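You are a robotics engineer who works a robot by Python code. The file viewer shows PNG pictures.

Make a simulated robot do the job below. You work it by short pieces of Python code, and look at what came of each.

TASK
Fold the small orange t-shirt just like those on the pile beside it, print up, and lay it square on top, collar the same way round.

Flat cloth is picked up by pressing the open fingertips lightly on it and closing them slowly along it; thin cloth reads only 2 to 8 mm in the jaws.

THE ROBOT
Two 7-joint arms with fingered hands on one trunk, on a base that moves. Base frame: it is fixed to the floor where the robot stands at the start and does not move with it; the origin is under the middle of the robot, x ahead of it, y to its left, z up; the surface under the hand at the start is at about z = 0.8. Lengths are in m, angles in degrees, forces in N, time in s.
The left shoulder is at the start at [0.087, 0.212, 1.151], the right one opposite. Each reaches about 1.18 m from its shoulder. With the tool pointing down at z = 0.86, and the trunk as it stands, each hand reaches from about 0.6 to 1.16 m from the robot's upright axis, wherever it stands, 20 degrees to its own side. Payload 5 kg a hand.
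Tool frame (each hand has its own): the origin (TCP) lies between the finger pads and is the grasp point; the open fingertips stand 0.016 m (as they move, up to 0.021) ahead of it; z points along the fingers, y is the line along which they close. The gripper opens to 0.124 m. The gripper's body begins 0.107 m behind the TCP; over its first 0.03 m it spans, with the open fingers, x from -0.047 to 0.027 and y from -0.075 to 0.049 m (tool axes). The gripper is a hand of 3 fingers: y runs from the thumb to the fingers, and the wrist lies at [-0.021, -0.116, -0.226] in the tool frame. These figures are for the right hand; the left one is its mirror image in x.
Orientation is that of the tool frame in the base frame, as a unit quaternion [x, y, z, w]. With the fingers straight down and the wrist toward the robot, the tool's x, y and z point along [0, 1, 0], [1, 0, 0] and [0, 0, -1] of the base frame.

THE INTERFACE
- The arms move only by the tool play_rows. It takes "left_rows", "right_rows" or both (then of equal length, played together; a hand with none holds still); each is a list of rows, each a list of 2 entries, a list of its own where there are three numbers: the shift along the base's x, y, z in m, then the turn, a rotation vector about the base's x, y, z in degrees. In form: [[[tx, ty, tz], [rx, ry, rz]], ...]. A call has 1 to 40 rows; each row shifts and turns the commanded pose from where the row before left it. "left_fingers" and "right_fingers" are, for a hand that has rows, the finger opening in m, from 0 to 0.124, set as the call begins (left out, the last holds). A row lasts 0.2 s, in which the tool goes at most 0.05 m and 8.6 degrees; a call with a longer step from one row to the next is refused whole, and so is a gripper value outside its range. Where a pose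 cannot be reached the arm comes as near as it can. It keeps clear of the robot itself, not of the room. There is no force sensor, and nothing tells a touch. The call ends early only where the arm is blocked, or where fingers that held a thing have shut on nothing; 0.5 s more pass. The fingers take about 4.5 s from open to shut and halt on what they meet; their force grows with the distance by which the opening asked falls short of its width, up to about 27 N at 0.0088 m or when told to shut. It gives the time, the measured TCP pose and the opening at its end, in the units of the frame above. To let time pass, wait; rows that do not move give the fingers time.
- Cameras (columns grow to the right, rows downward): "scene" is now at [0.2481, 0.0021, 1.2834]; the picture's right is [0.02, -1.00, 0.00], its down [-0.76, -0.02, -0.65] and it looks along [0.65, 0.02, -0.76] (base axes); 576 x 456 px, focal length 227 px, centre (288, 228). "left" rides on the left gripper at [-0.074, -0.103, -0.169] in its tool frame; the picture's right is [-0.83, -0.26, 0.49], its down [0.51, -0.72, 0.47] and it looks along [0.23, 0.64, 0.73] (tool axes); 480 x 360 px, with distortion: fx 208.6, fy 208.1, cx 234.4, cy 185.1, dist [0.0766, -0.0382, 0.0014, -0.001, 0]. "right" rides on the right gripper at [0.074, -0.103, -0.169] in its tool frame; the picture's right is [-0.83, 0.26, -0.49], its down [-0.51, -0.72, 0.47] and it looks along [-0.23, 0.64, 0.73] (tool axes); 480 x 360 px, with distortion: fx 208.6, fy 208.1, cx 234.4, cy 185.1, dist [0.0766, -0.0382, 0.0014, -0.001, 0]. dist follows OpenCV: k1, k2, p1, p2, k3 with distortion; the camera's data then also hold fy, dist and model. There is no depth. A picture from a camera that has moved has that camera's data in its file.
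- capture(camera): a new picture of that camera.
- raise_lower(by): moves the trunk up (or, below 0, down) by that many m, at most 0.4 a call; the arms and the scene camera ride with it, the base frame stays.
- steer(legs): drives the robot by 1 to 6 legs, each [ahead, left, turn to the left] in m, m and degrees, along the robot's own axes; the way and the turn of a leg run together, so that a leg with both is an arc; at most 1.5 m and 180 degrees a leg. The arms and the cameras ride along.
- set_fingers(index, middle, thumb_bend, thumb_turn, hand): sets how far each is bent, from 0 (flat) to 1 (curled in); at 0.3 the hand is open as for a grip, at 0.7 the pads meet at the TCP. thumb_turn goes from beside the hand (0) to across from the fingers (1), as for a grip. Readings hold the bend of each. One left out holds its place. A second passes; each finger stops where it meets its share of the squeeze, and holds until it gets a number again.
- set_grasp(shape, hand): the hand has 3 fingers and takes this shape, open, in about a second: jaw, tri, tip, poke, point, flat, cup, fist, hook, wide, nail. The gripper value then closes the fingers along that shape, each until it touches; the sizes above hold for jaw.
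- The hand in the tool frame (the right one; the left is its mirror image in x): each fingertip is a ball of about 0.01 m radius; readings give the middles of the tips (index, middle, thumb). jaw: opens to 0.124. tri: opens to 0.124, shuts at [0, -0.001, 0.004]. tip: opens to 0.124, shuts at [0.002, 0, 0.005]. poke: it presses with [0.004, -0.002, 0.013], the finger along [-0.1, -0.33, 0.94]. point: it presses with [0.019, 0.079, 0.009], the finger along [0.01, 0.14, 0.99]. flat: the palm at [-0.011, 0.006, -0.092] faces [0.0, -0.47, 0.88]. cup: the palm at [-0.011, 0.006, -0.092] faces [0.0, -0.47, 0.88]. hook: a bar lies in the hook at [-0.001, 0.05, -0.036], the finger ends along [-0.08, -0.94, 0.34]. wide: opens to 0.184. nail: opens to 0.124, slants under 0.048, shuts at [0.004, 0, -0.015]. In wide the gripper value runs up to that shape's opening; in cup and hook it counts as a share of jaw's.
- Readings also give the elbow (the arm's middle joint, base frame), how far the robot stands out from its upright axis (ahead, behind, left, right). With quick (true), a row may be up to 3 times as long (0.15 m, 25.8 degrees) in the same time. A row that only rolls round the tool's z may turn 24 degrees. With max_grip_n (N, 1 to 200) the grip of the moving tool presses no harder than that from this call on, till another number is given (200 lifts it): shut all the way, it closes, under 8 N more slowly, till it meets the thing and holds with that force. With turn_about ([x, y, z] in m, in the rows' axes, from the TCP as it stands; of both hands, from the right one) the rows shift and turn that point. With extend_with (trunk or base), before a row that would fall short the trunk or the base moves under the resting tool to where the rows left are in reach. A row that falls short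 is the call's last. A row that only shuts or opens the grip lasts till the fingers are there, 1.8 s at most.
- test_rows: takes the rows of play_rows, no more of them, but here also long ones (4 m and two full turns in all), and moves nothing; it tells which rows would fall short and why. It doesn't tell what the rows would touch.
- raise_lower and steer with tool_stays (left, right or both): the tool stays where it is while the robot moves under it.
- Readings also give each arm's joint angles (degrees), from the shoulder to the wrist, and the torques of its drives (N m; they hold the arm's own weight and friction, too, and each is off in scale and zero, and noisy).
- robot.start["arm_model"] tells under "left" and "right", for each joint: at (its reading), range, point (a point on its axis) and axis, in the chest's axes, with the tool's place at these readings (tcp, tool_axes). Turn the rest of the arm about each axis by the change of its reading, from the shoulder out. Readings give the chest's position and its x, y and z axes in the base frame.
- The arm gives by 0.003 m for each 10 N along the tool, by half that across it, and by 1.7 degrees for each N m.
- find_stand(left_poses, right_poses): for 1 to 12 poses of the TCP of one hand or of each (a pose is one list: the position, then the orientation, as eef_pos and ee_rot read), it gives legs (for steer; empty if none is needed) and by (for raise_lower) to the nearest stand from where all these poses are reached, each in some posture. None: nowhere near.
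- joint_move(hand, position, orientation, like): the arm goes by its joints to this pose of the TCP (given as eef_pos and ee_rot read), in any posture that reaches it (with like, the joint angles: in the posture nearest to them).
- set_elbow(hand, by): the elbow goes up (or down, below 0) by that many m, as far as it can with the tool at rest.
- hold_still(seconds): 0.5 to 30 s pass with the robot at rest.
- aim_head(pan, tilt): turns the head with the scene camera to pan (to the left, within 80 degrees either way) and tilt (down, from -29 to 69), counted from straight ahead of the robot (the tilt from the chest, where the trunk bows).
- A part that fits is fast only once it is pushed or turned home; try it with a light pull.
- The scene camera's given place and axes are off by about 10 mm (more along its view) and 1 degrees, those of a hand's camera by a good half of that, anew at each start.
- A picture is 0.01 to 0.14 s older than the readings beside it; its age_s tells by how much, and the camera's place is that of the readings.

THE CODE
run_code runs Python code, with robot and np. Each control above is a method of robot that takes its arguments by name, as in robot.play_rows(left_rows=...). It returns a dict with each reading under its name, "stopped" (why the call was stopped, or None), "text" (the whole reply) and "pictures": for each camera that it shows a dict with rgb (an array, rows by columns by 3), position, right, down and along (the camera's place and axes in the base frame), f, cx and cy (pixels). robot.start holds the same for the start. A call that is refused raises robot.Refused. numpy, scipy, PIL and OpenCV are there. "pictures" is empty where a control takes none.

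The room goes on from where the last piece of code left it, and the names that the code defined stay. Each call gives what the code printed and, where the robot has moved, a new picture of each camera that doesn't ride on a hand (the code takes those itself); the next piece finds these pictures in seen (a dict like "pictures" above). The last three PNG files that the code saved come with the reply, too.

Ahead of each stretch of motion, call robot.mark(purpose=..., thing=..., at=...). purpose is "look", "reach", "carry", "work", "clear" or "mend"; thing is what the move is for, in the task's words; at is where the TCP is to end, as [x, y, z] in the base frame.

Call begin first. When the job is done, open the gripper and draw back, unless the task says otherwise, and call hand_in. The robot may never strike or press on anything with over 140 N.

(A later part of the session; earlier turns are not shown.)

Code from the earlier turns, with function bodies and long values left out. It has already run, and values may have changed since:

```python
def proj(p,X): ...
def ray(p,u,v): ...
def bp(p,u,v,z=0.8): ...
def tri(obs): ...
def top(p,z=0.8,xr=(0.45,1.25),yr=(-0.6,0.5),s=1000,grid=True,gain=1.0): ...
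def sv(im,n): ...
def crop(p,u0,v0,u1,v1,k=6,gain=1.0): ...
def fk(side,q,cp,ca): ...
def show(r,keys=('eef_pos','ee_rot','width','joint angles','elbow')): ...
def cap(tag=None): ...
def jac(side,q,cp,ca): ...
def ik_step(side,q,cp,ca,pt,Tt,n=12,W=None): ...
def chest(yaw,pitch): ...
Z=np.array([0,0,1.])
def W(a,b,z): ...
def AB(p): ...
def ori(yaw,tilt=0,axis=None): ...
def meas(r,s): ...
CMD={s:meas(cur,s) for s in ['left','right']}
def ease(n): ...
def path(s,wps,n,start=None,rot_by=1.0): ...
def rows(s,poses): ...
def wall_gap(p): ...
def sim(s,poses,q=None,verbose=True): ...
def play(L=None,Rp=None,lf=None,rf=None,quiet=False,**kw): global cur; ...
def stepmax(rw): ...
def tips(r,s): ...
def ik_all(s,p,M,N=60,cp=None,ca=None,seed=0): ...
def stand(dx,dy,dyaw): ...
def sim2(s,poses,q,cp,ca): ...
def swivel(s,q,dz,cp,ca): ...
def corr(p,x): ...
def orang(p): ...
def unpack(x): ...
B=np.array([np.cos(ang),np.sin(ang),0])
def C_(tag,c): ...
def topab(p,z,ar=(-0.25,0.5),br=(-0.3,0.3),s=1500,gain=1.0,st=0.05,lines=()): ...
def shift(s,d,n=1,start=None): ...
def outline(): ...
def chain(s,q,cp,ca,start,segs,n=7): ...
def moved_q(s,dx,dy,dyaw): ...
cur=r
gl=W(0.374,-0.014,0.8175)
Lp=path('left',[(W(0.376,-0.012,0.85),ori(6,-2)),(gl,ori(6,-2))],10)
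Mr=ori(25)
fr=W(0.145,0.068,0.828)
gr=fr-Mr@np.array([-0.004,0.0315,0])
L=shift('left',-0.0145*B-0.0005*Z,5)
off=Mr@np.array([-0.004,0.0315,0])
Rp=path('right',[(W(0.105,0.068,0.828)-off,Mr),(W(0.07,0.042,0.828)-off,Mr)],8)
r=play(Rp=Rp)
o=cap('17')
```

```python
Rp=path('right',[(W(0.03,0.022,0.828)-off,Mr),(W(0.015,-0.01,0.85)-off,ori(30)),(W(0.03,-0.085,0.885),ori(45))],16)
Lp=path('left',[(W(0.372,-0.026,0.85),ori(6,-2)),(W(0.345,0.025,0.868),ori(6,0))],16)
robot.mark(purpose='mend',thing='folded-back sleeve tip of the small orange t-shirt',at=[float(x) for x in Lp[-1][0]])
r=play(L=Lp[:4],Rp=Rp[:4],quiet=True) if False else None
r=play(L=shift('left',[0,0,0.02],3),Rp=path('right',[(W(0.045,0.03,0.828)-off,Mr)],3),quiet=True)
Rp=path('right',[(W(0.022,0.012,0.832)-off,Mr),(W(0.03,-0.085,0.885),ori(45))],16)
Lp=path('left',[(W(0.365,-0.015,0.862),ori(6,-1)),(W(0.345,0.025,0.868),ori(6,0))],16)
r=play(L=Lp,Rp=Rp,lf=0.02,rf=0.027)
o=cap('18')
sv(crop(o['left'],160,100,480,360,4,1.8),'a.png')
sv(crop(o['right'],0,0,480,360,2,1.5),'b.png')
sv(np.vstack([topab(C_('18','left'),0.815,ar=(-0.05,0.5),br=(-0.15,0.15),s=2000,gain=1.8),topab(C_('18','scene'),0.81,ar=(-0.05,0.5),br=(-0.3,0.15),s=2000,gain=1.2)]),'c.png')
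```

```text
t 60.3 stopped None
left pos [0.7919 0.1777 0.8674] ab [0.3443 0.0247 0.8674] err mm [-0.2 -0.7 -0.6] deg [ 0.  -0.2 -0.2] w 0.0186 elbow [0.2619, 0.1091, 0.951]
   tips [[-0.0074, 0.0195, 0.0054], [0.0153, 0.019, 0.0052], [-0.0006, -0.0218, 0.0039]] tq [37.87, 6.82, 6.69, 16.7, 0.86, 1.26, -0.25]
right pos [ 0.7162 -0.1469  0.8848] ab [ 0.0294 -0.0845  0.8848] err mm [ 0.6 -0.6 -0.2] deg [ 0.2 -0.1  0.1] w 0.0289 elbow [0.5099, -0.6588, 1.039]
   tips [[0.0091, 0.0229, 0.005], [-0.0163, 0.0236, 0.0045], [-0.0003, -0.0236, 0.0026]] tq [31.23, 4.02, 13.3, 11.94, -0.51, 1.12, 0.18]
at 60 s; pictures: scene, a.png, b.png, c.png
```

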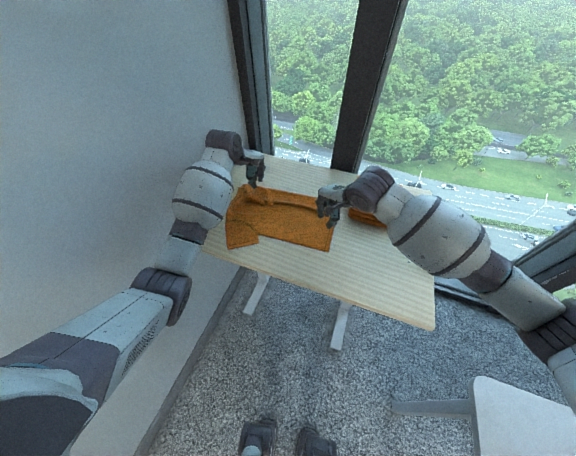

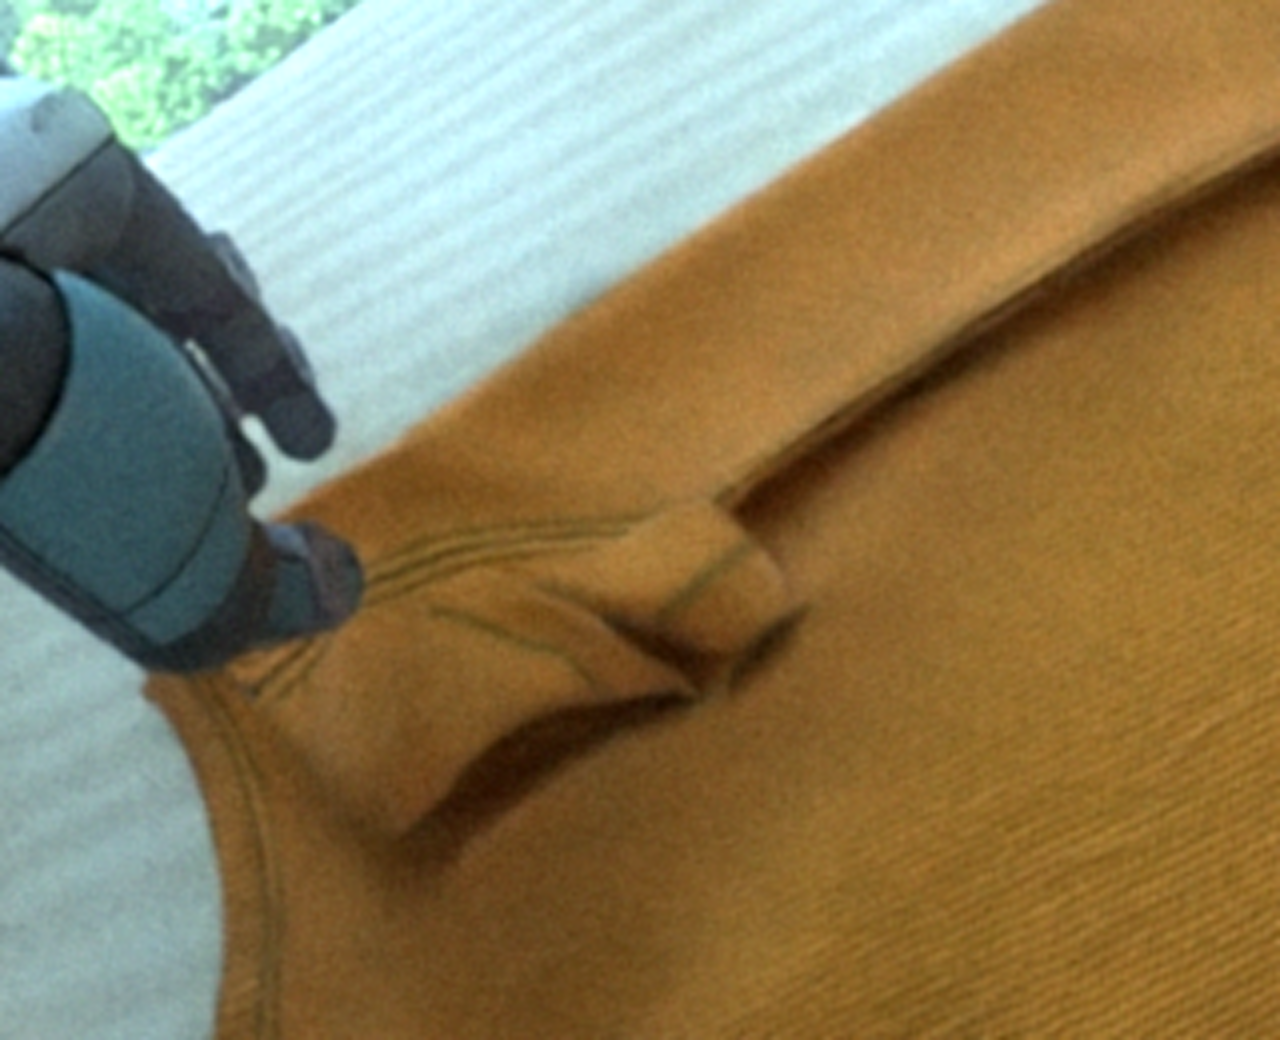

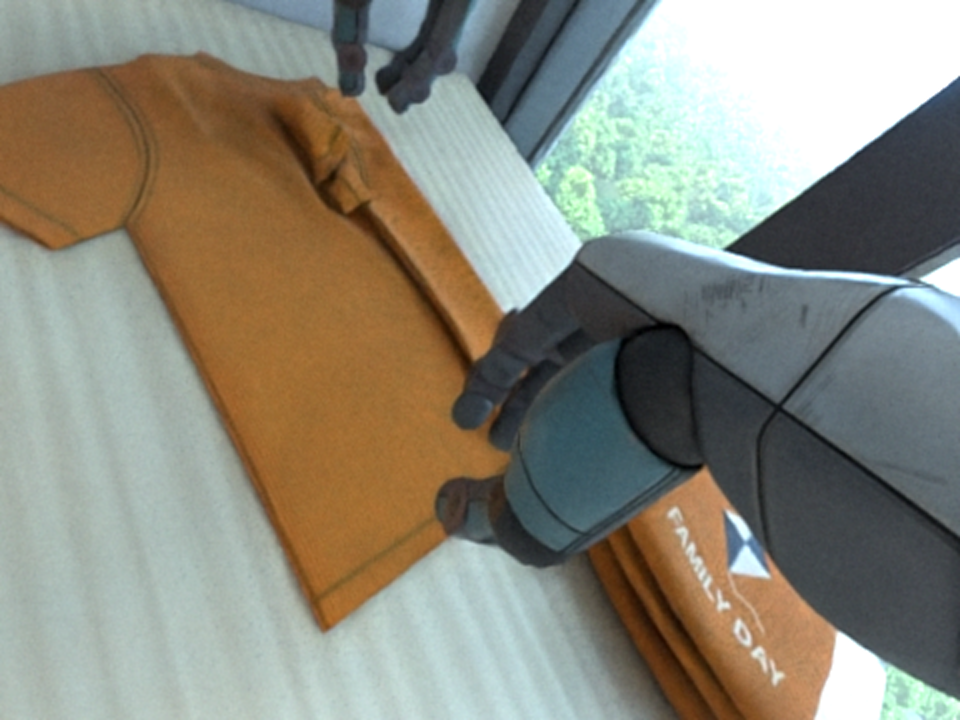

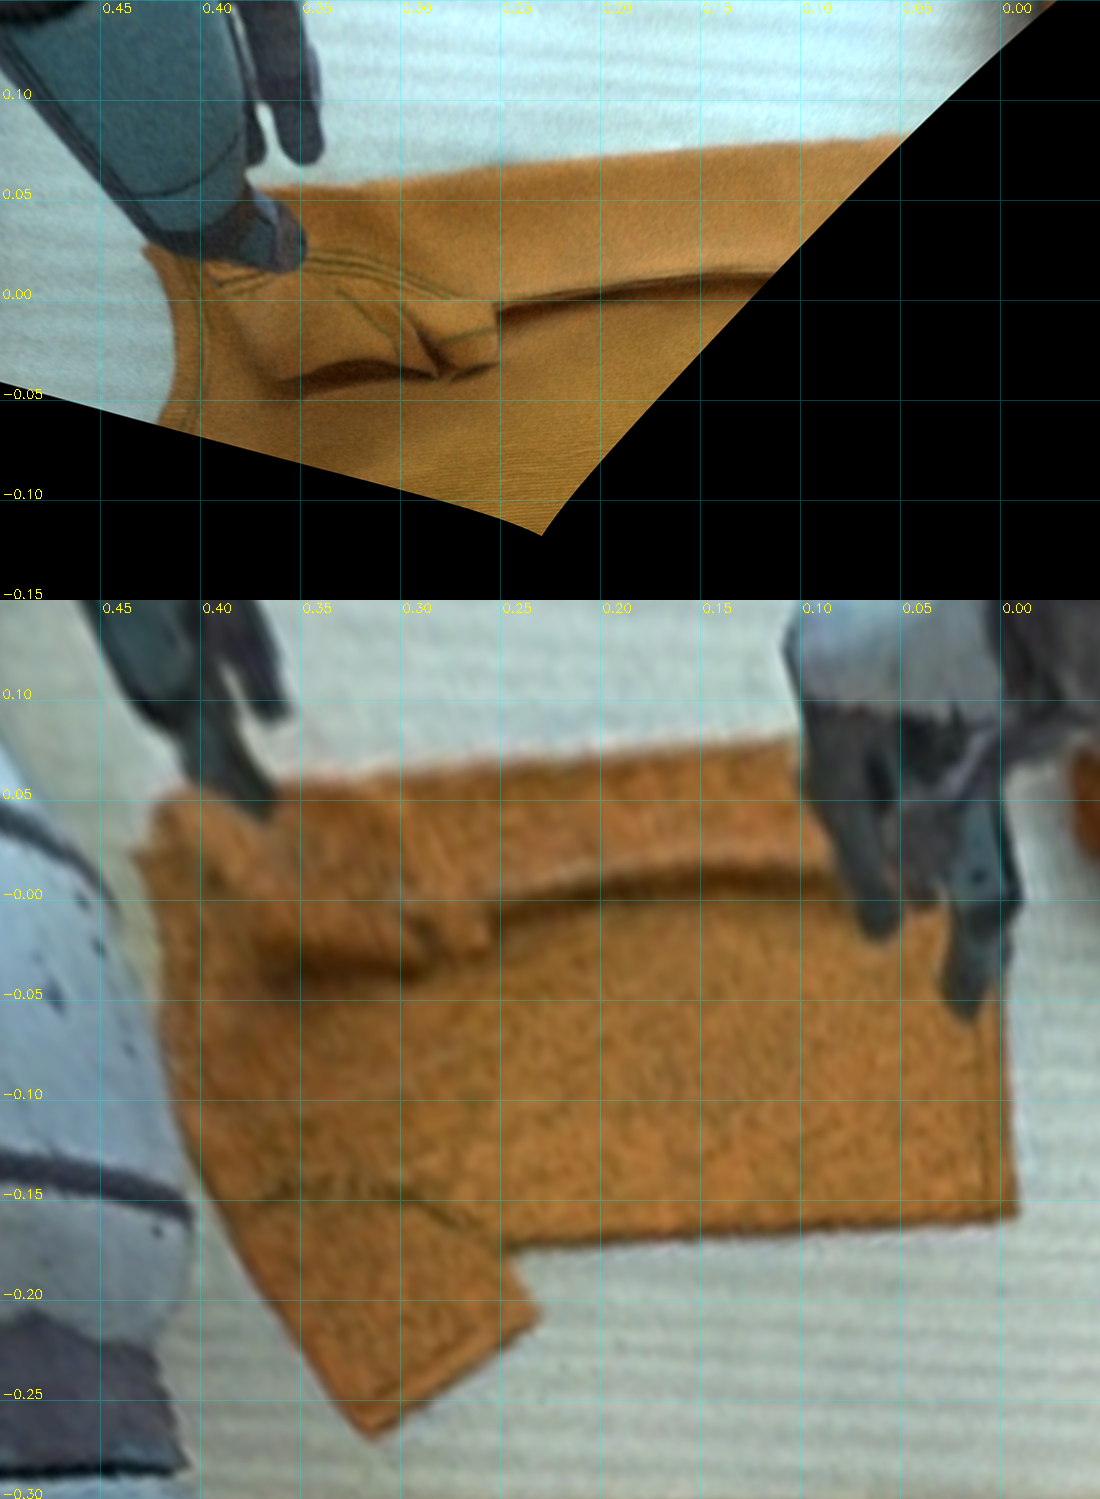

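```python
gl=W(0.323,0.024,0.818)
robot.mark(purpose='mend',thing='folded-back sleeve tip of the small orange t-shirt',at=[float(x) for x in W(0.32,-0.028,0.818)])
r=play(L=path('left',[(W(0.326,0.025,0.84),ori(4)),(gl,ori(4))],7))
o=cap('19'); sv(crop(o['left'],160,100,480,360,4,1.8),'a.png')
yv=CMD['left'][1][:,1].copy(); yv[2]=0
r=play(L=shift('left',-0.0175*yv,6),lf=0.054)
o=cap('20'); sv(crop(o['left'],160,100,480,360,4,1.8),'b.png')
```

```text
t 62.2 stopped None
left pos [0.794  0.1557 0.82  ] ab [0.3222 0.0245 0.82  ] err mm [ 0.6 -0.7  2. ] deg [ 0.  -0.3 -0. ] w 0.0186 elbow [0.2531, 0.0941, 0.9379]
   tips [[-0.0074, 0.0195, 0.0054], [0.0153, 0.019, 0.0052], [-0.0006, -0.0218, 0.0039]] tq [33.62, 6.0, 3.39, 14.77, 0.73, 0.5, -0.13]
right pos [ 0.7154 -0.1469  0.8849] ab [ 0.0295 -0.0853  0.8849] err mm [-0.2 -0.6 -0.1] deg [ 0.3  0.  -0. ] w 0.0289 elbow [0.5099, -0.6591, 1.0378]
   tips [[0.0091, 0.0229, 0.005], [-0.0163, 0.0236, 0.0045], [-0.0003, -0.0236, 0.0026]] tq [31.58, 4.69, 13.35, 11.41, -0.48, 1.21, 0.12]
t 63.9 stopped None
left pos [0.7768 0.1547 0.818 ] ab [0.323  0.0073 0.818 ] err mm [ 0.9 -0.5  0. ] deg [ 0.  -0.2 -0. ] w 0.0373 elbow [0.238, 0.0919, 0.9282]
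   tips [[-0.0076, 0.021, 0.0036], [0.0154, 0.0295, 0.0035], [-0.0019, -0.0099, -0.0015]] tq [34.02, 6.55, 5.71, 16.27, 0.91, 1.11, -0.21]
right pos [ 0.7162 -0.1464  0.8851] ab [ 0.0299 -0.0844  0.8851] err mm [ 0.6 -0.1  0.1] deg [ 0.3  0.  -0. ] w 0.0289 elbow [0.5099, -0.6591, 1.0378]
   tips [[0.0091, 0.0229, 0.005], [-0.0163, 0.0236, 0.0045], [-0.0003, -0.0236, 0.0026]] tq [32.1, 4.69, 13.24, 11.02, -0.5, 1.14, 0.17]
at 64 s; pictures: scene, a.png, b.png
```

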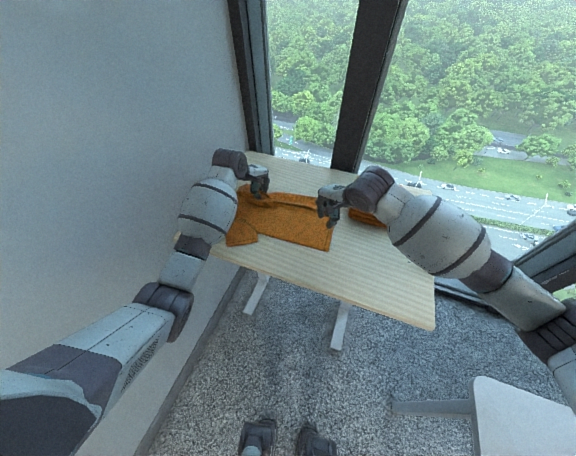

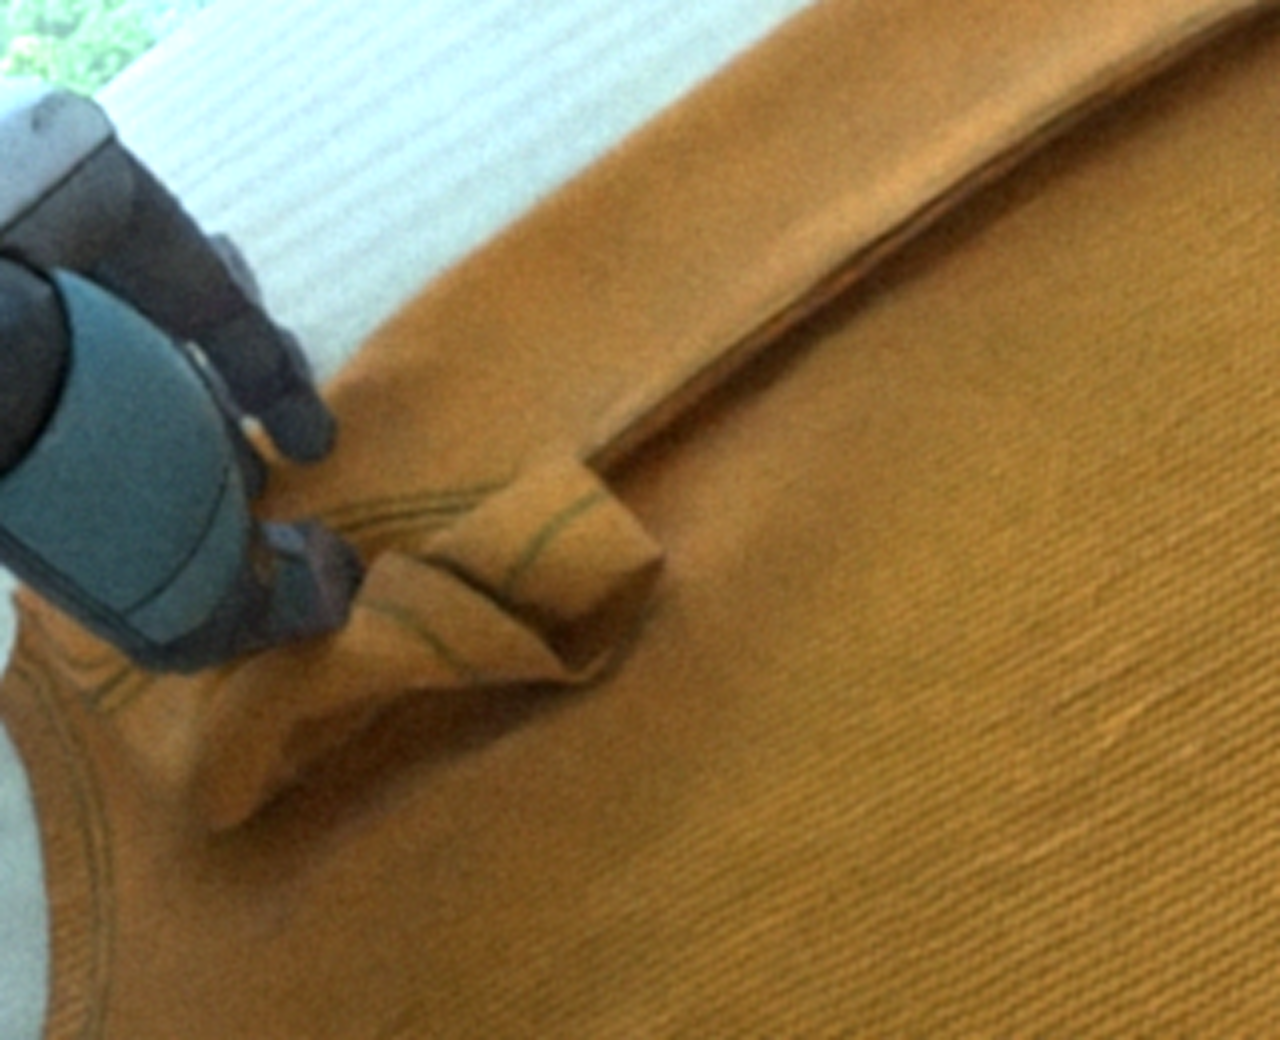

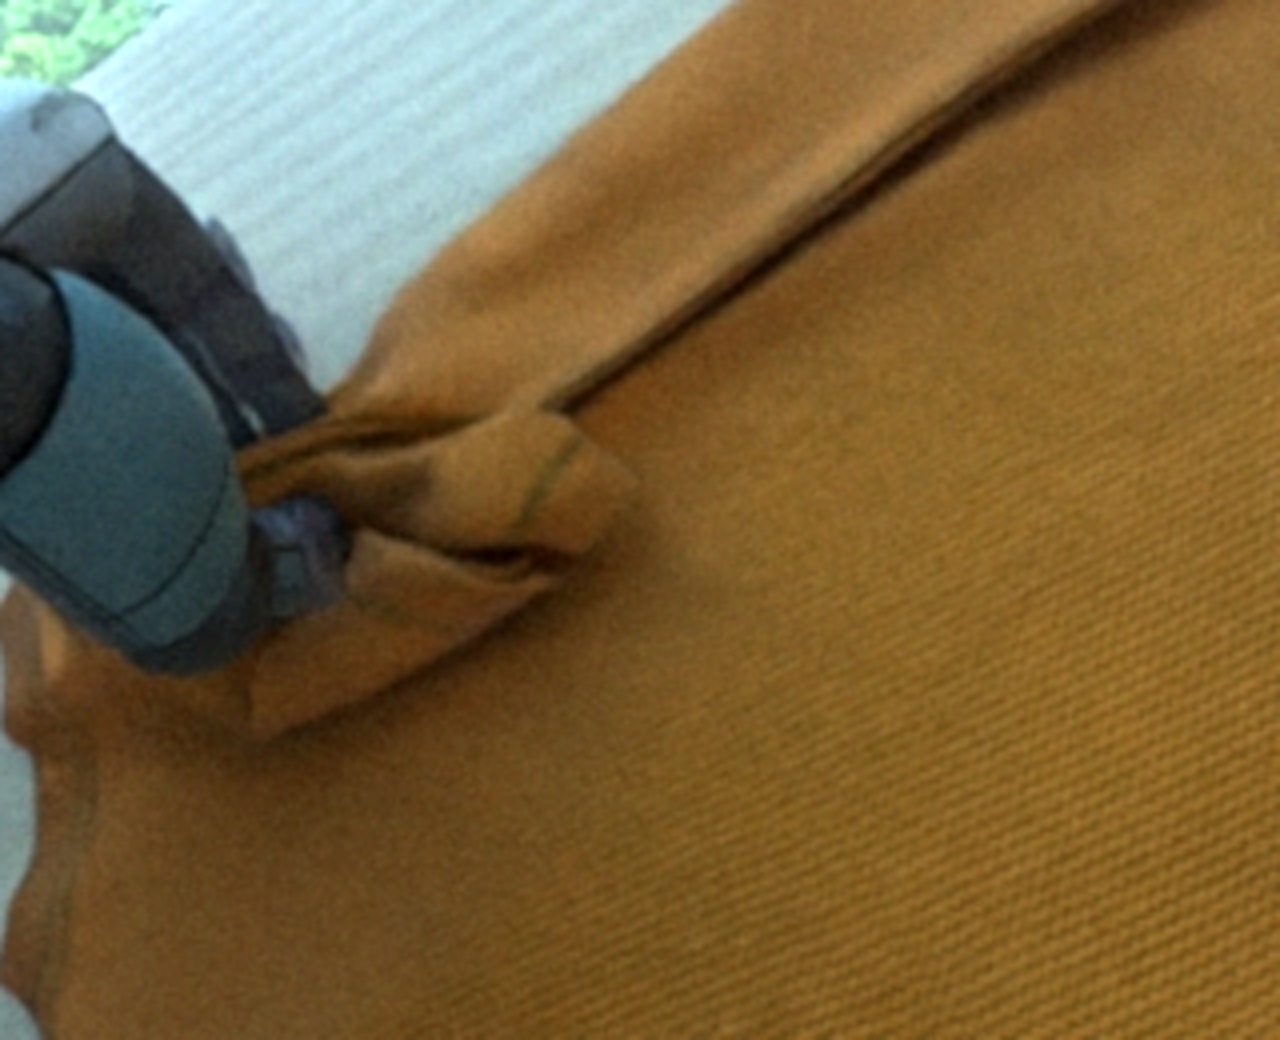

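```python
r=play(L=shift('left',[0,0,0.0035],4)+shift('left',[0,0,0.0035],1)*2)
o=cap('21'); sv(crop(o['left'],160,100,480,360,4,1.8),'a.png')
sv(crop(o['right'],60,10,260,160,6,1.5),'b.png')
```

```text
t 65.8 stopped None
left pos [0.7765 0.1545 0.8211] ab [0.3228 0.007  0.8211] err mm [ 0.6 -0.7 -0.4] deg [ 0.  -0.2 -0. ] w 0.0324 elbow [0.239, 0.093, 0.929]
   tips [[-0.0084, 0.0267, 0.005], [0.0151, 0.0288, 0.0047], [-0.0001, -0.0219, 0.0025]] tq [35.53, 6.28, 4.85, 16.6, 0.8, 1.26, 0.06]
right pos [ 0.716  -0.1464  0.8851] ab [ 0.0299 -0.0846  0.8851] err mm [ 0.4 -0.1  0.1] deg [ 0.3  0.  -0. ] w 0.0289 elbow [0.5099, -0.6591, 1.0378]
   tips [[0.0091, 0.0229, 0.005], [-0.0163, 0.0236, 0.0045], [-0.0003, -0.0236, 0.0026]] tq [32.05, 4.93, 13.12, 11.36, -0.5, 1.19, 0.15]
at 66 s; pictures: scene, a.png, b.png
```

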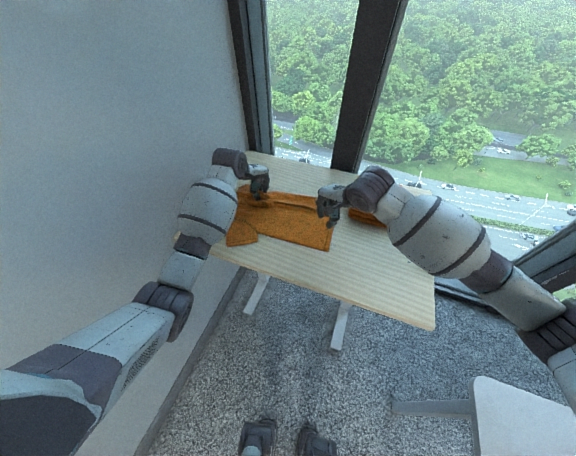

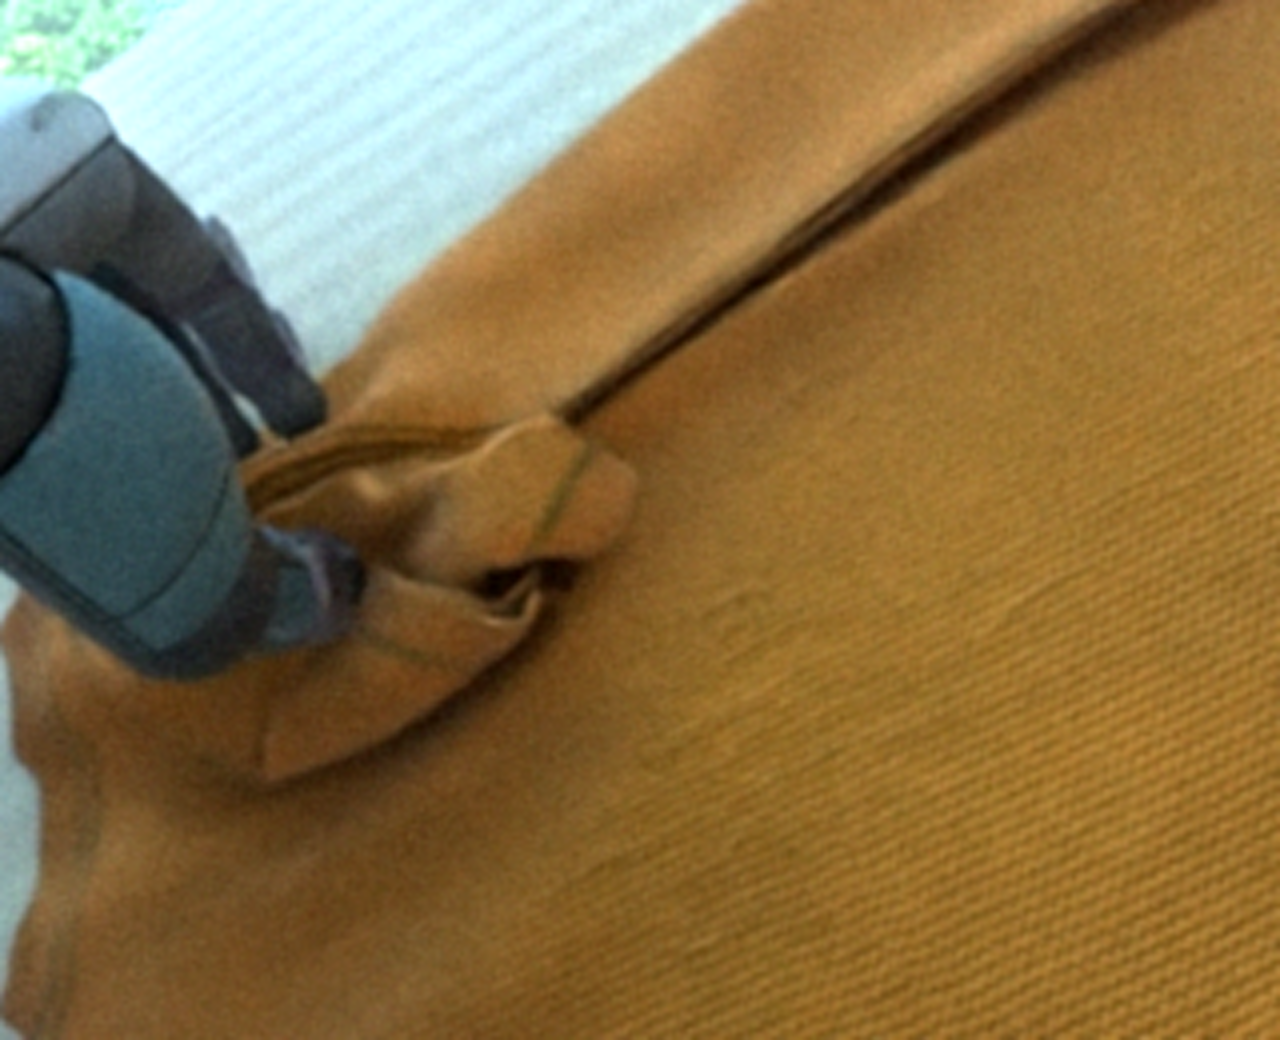

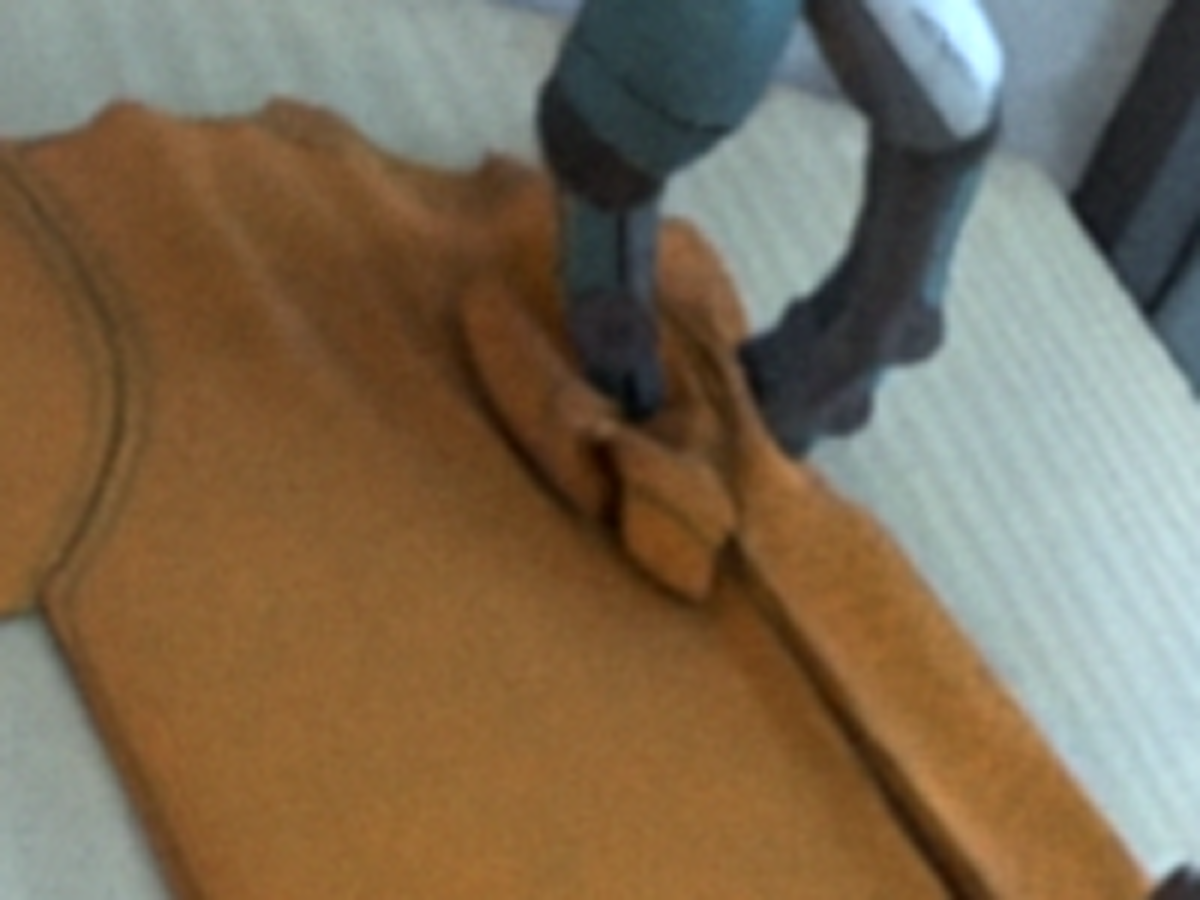

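```python
L=shift('left',[0,0,0.004],3)
L=L+path('left',[(W(0.335,0.012,0.868),ori(4))],6,start=L[-1])
r=play(L=L)
o=cap('22'); sv(crop(o['left'],160,100,480,360,4,1.8),'a.png')
sv(crop(o['right'],60,10,260,160,6,1.5),'b.png')
sv(np.vstack([topab(C_('22','left'),0.812,ar=(0.15,0.47),br=(-0.12,0.1),s=3000,gain=1.8),topab(C_('22','right'),0.812,ar=(0.15,0.47),br=(-0.12,0.1),s=3000,gain=1.5)]),'c.png')
```

```text
t 68.0 stopped None
left pos [0.7806 0.1662 0.8681] ab [0.334  0.0123 0.8681] err mm [ 0.4 -0.9  0.1] deg [ 0.  -0.2 -0. ] w 0.0543 elbow [0.2531, 0.1061, 0.9431]
   tips [[-0.0081, 0.0369, 0.0058], [0.0152, 0.0376, 0.0045], [0.0001, -0.0381, 0.0031]] tq [36.3, 6.34, 5.32, 15.21, 0.77, 1.31, -0.18]
right pos [ 0.716  -0.1465  0.8849] ab [ 0.0298 -0.0846  0.8849] err mm [ 0.4 -0.2 -0.1] deg [ 0.3  0.  -0. ] w 0.0289 elbow [0.5099, -0.6591, 1.0378]
   tips [[0.0091, 0.0229, 0.005], [-0.0163, 0.0236, 0.0045], [-0.0003, -0.0236, 0.0026]] tq [31.78, 4.53, 13.16, 11.29, -0.47, 1.24, 0.12]
at 68 s; pictures: scene, a.png, b.png, c.png
```

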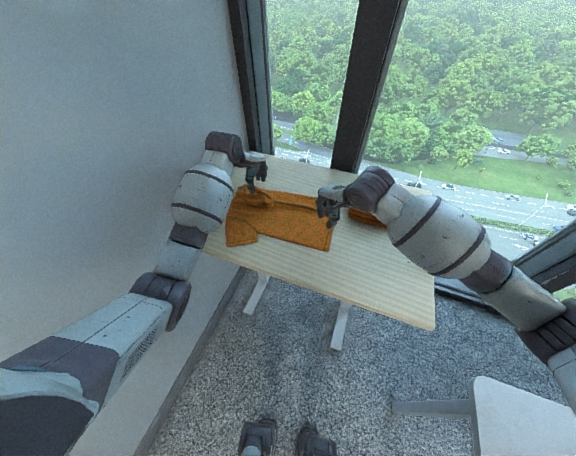

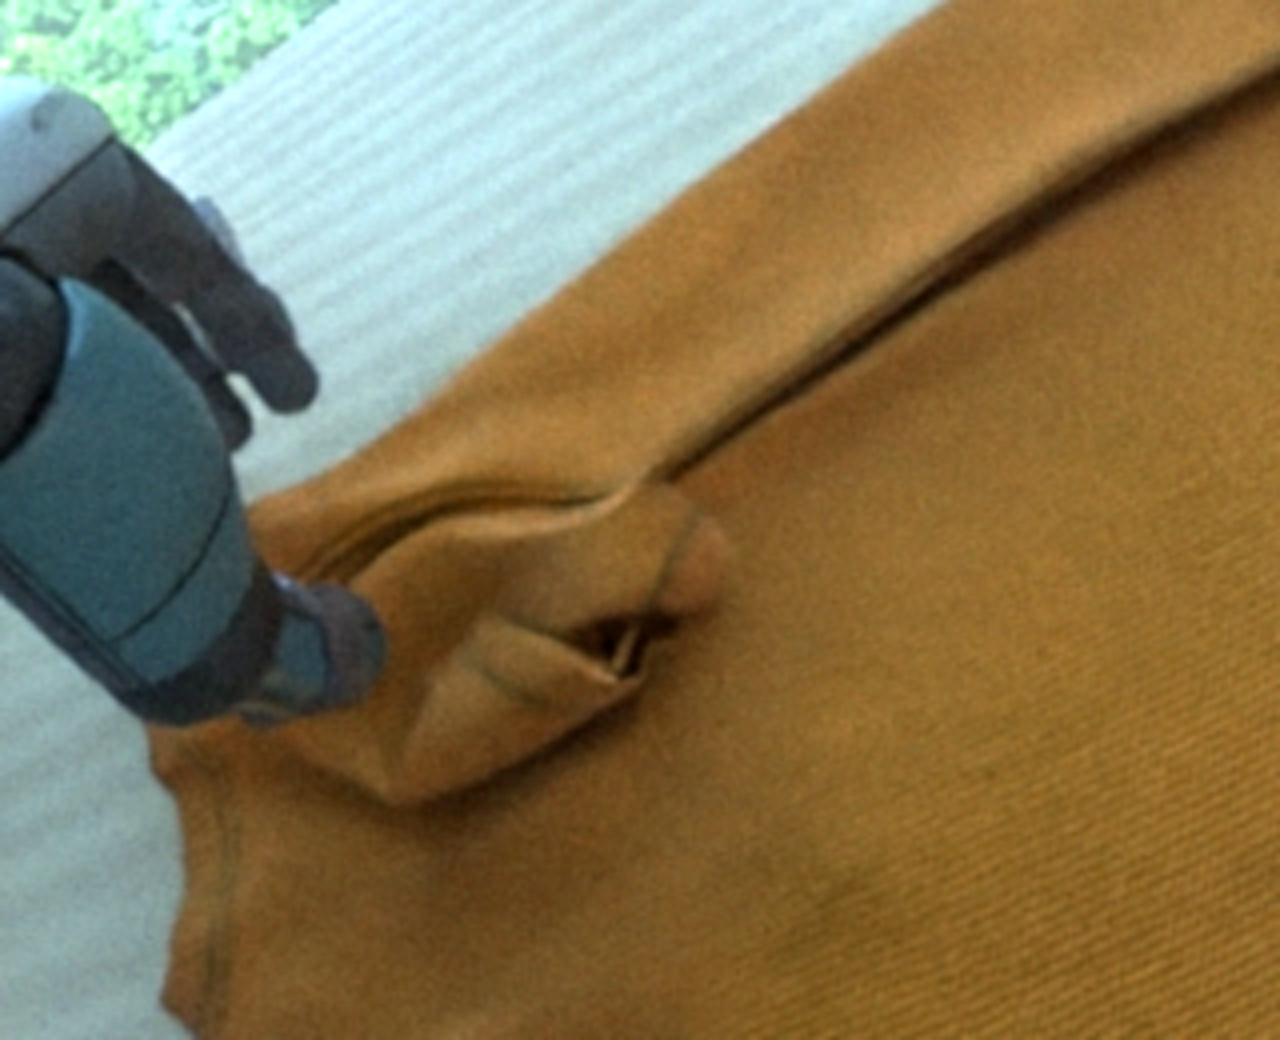

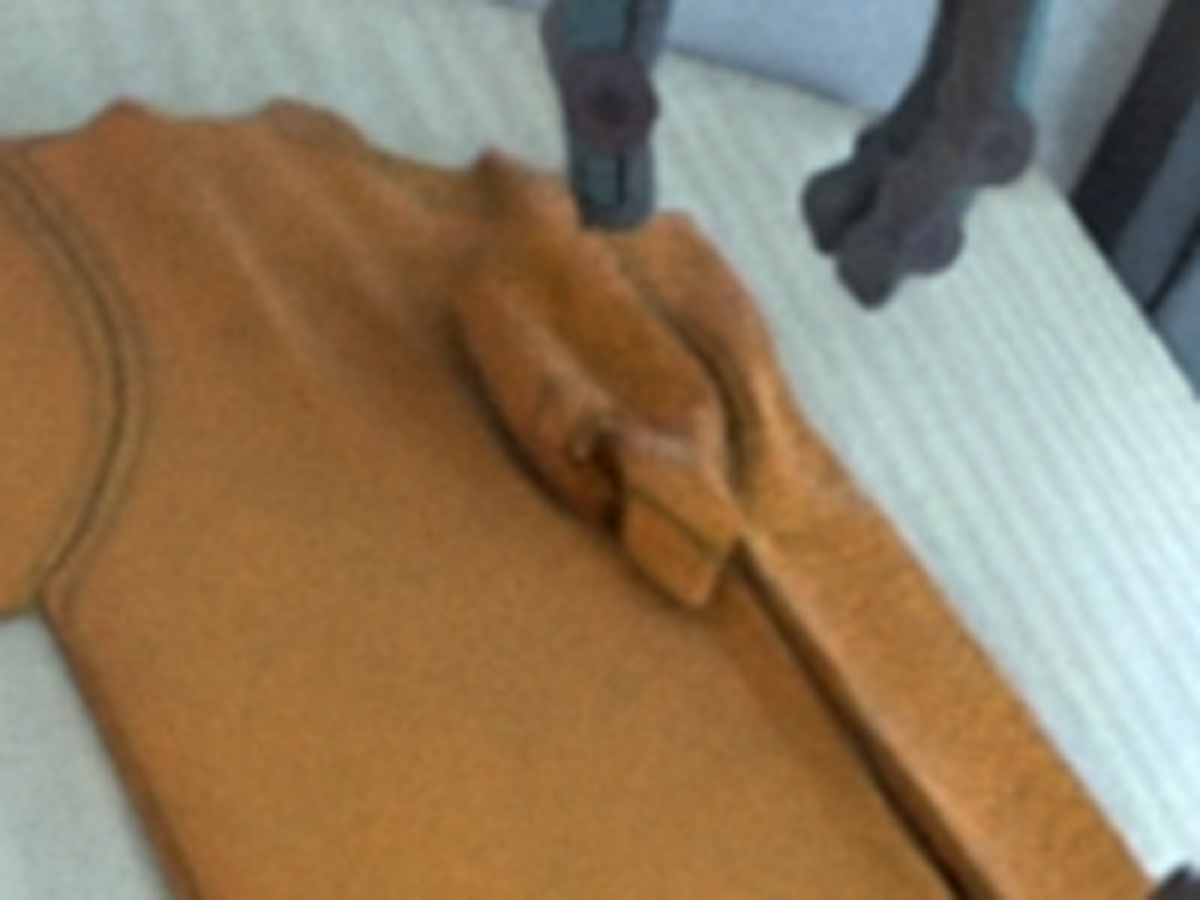

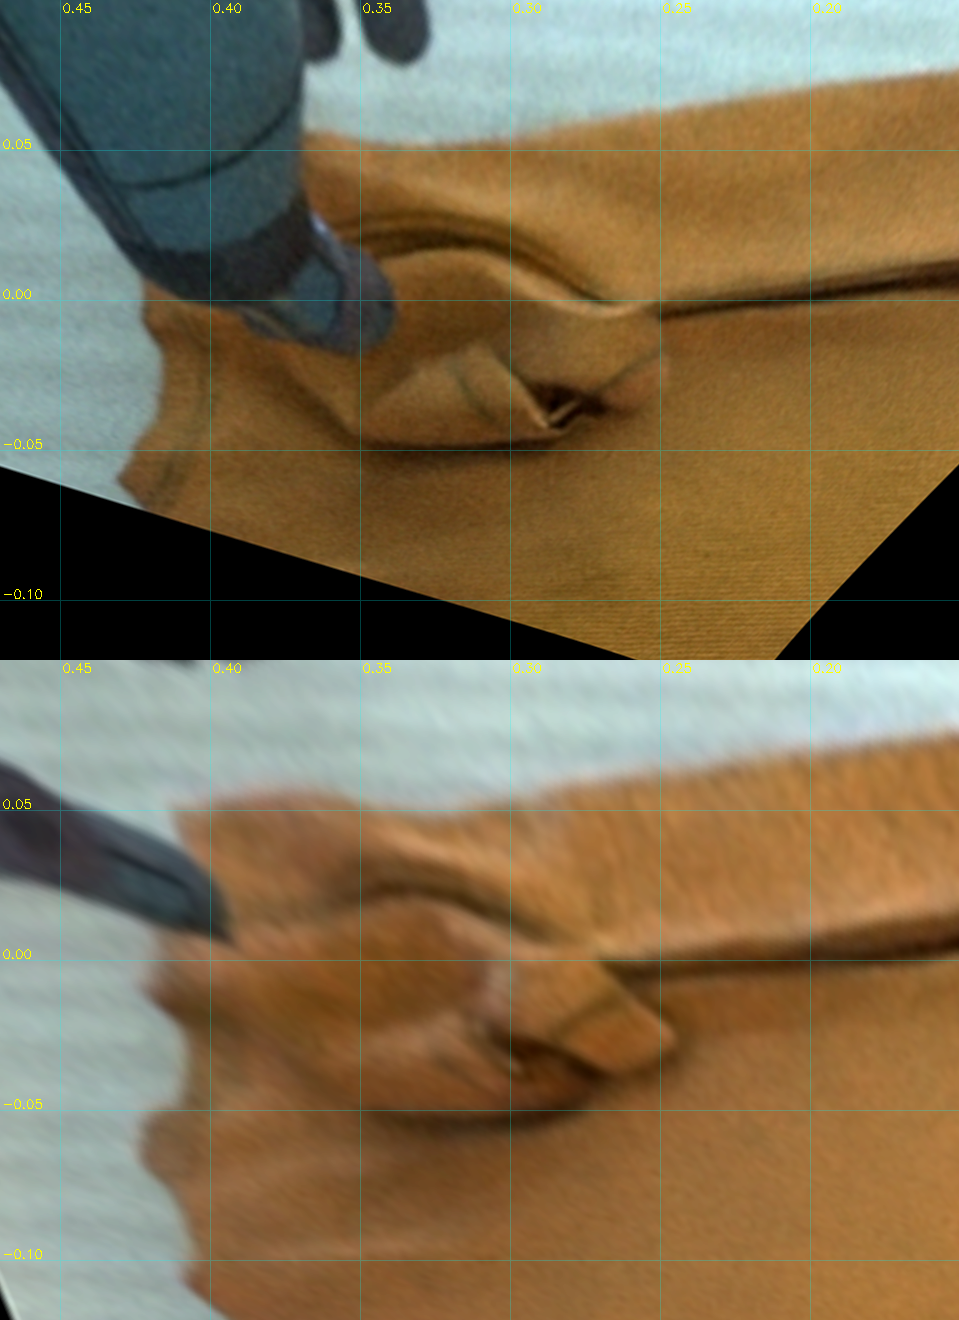

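```python
Ml=ori(4,16); offL=Ml@np.array([0.0035,0.0372,0.005])
robot.mark(purpose='mend',thing='rucked collar area of the small orange t-shirt',at=[float(x) for x in W(0.345,0.058,0.8135)-offL])
L=path('left',[(W(0.345,0.037,0.835)-offL,Ml),(W(0.345,0.037,0.8135)-offL,Ml)],7)
sim('left',L)
r=play(L=L); print([AB(t) for t in tips(r,'left')])
L=path('left',[(W(0.345,0.057,0.8135)-offL,Ml)],5)
L=L+path('left',[(W(0.34,0.05,0.838)-offL,Ml),(W(0.325,0.02,0.845)-offL,Ml)],6,start=L[-1])
r=play(L=L)
o=cap('23'); sv(crop(o['left'],160,100,480,360,4,1.8),'a.png')
sv(crop(o['right'],60,10,260,160,6,1.5),'b.png')
sv(np.vstack([topab(C_('23','left'),0.812,ar=(0.15,0.47),br=(-0.12,0.1),s=3000,gain=1.8),topab(C_('23','right'),0.812,ar=(0.15,0.47),br=(-0.12,0.1),s=3000,gain=1.5)]),'c.png')
```

```text
left q [ 57.  15. -13.  72.  23. -87.  -5.] elbow [0.3  0.11 0.98] wrist [0.72 0.19 1.08] wall 0.180 table 0.189 err 0.0000 lim 27(j6)
t 69.8 stopped None
left pos [0.7702 0.1731 0.8294] ab [0.342  0.0027 0.8294] err mm [ 0.2 -0.8  0.8] deg [ 0.   0.1 -0.2] w 0.0543 elbow [0.2961, 0.111, 0.976]
   tips [[-0.0081, 0.0356, 0.005], [0.0155, 0.0354, 0.0044], [0.0001, -0.0381, 0.0031]] tq [38.78, 5.05, 4.42, 13.8, 0.7, 0.68, -0.08]
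right pos [ 0.7158 -0.1467  0.885 ] ab [ 0.0296 -0.0849  0.885 ] err mm [ 0.2 -0.4  0. ] deg [ 0.3  0.  -0. ] w 0.0289 elbow [0.5099, -0.6591, 1.0378]
   tips [[0.0091, 0.0229, 0.005], [-0.0163, 0.0236, 0.0045], [-0.0003, -0.0236, 0.0026]] tq [31.66, 5.36, 13.15, 11.14, -0.44, 1.32, 0.14]
[array([0.3326, 0.0352, 0.8148]), array([0.3562, 0.036 , 0.8152]), array([ 0.3435, -0.0348,  0.837 ])]
t 72.6 stopped None
left pos [0.7556 0.1518 0.8599] ab [ 0.3223 -0.0141  0.8599] err mm [ 0.4 -0.4 -0.2] deg [ 0.2 -0.1 -0.1] w 0.0548 elbow [0.2891, 0.109, 0.9688]
   tips [[-0.0078, 0.0368, 0.0051], [0.0154, 0.0371, 0.0053], [0.0001, -0.0381, 0.0031]] tq [40.35, 5.39, 5.08, 15.16, 0.93, 0.63, -0.05]
right pos [ 0.7161 -0.1464  0.8851] ab [ 0.0299 -0.0845  0.8851] err mm [ 0.5 -0.1  0.1] deg [ 0.3  0.  -0. ] w 0.0289 elbow [0.5099, -0.6591, 1.0378]
   tips [[0.0091, 0.0229, 0.005], [-0.0163, 0.0236, 0.0045], [-0.0003, -0.0236, 0.0026]] tq [32.16, 4.42, 12.91, 11.06, -0.53, 1.23, 0.14]
at 73 s; pictures: scene, a.png, b.png, c.png
```

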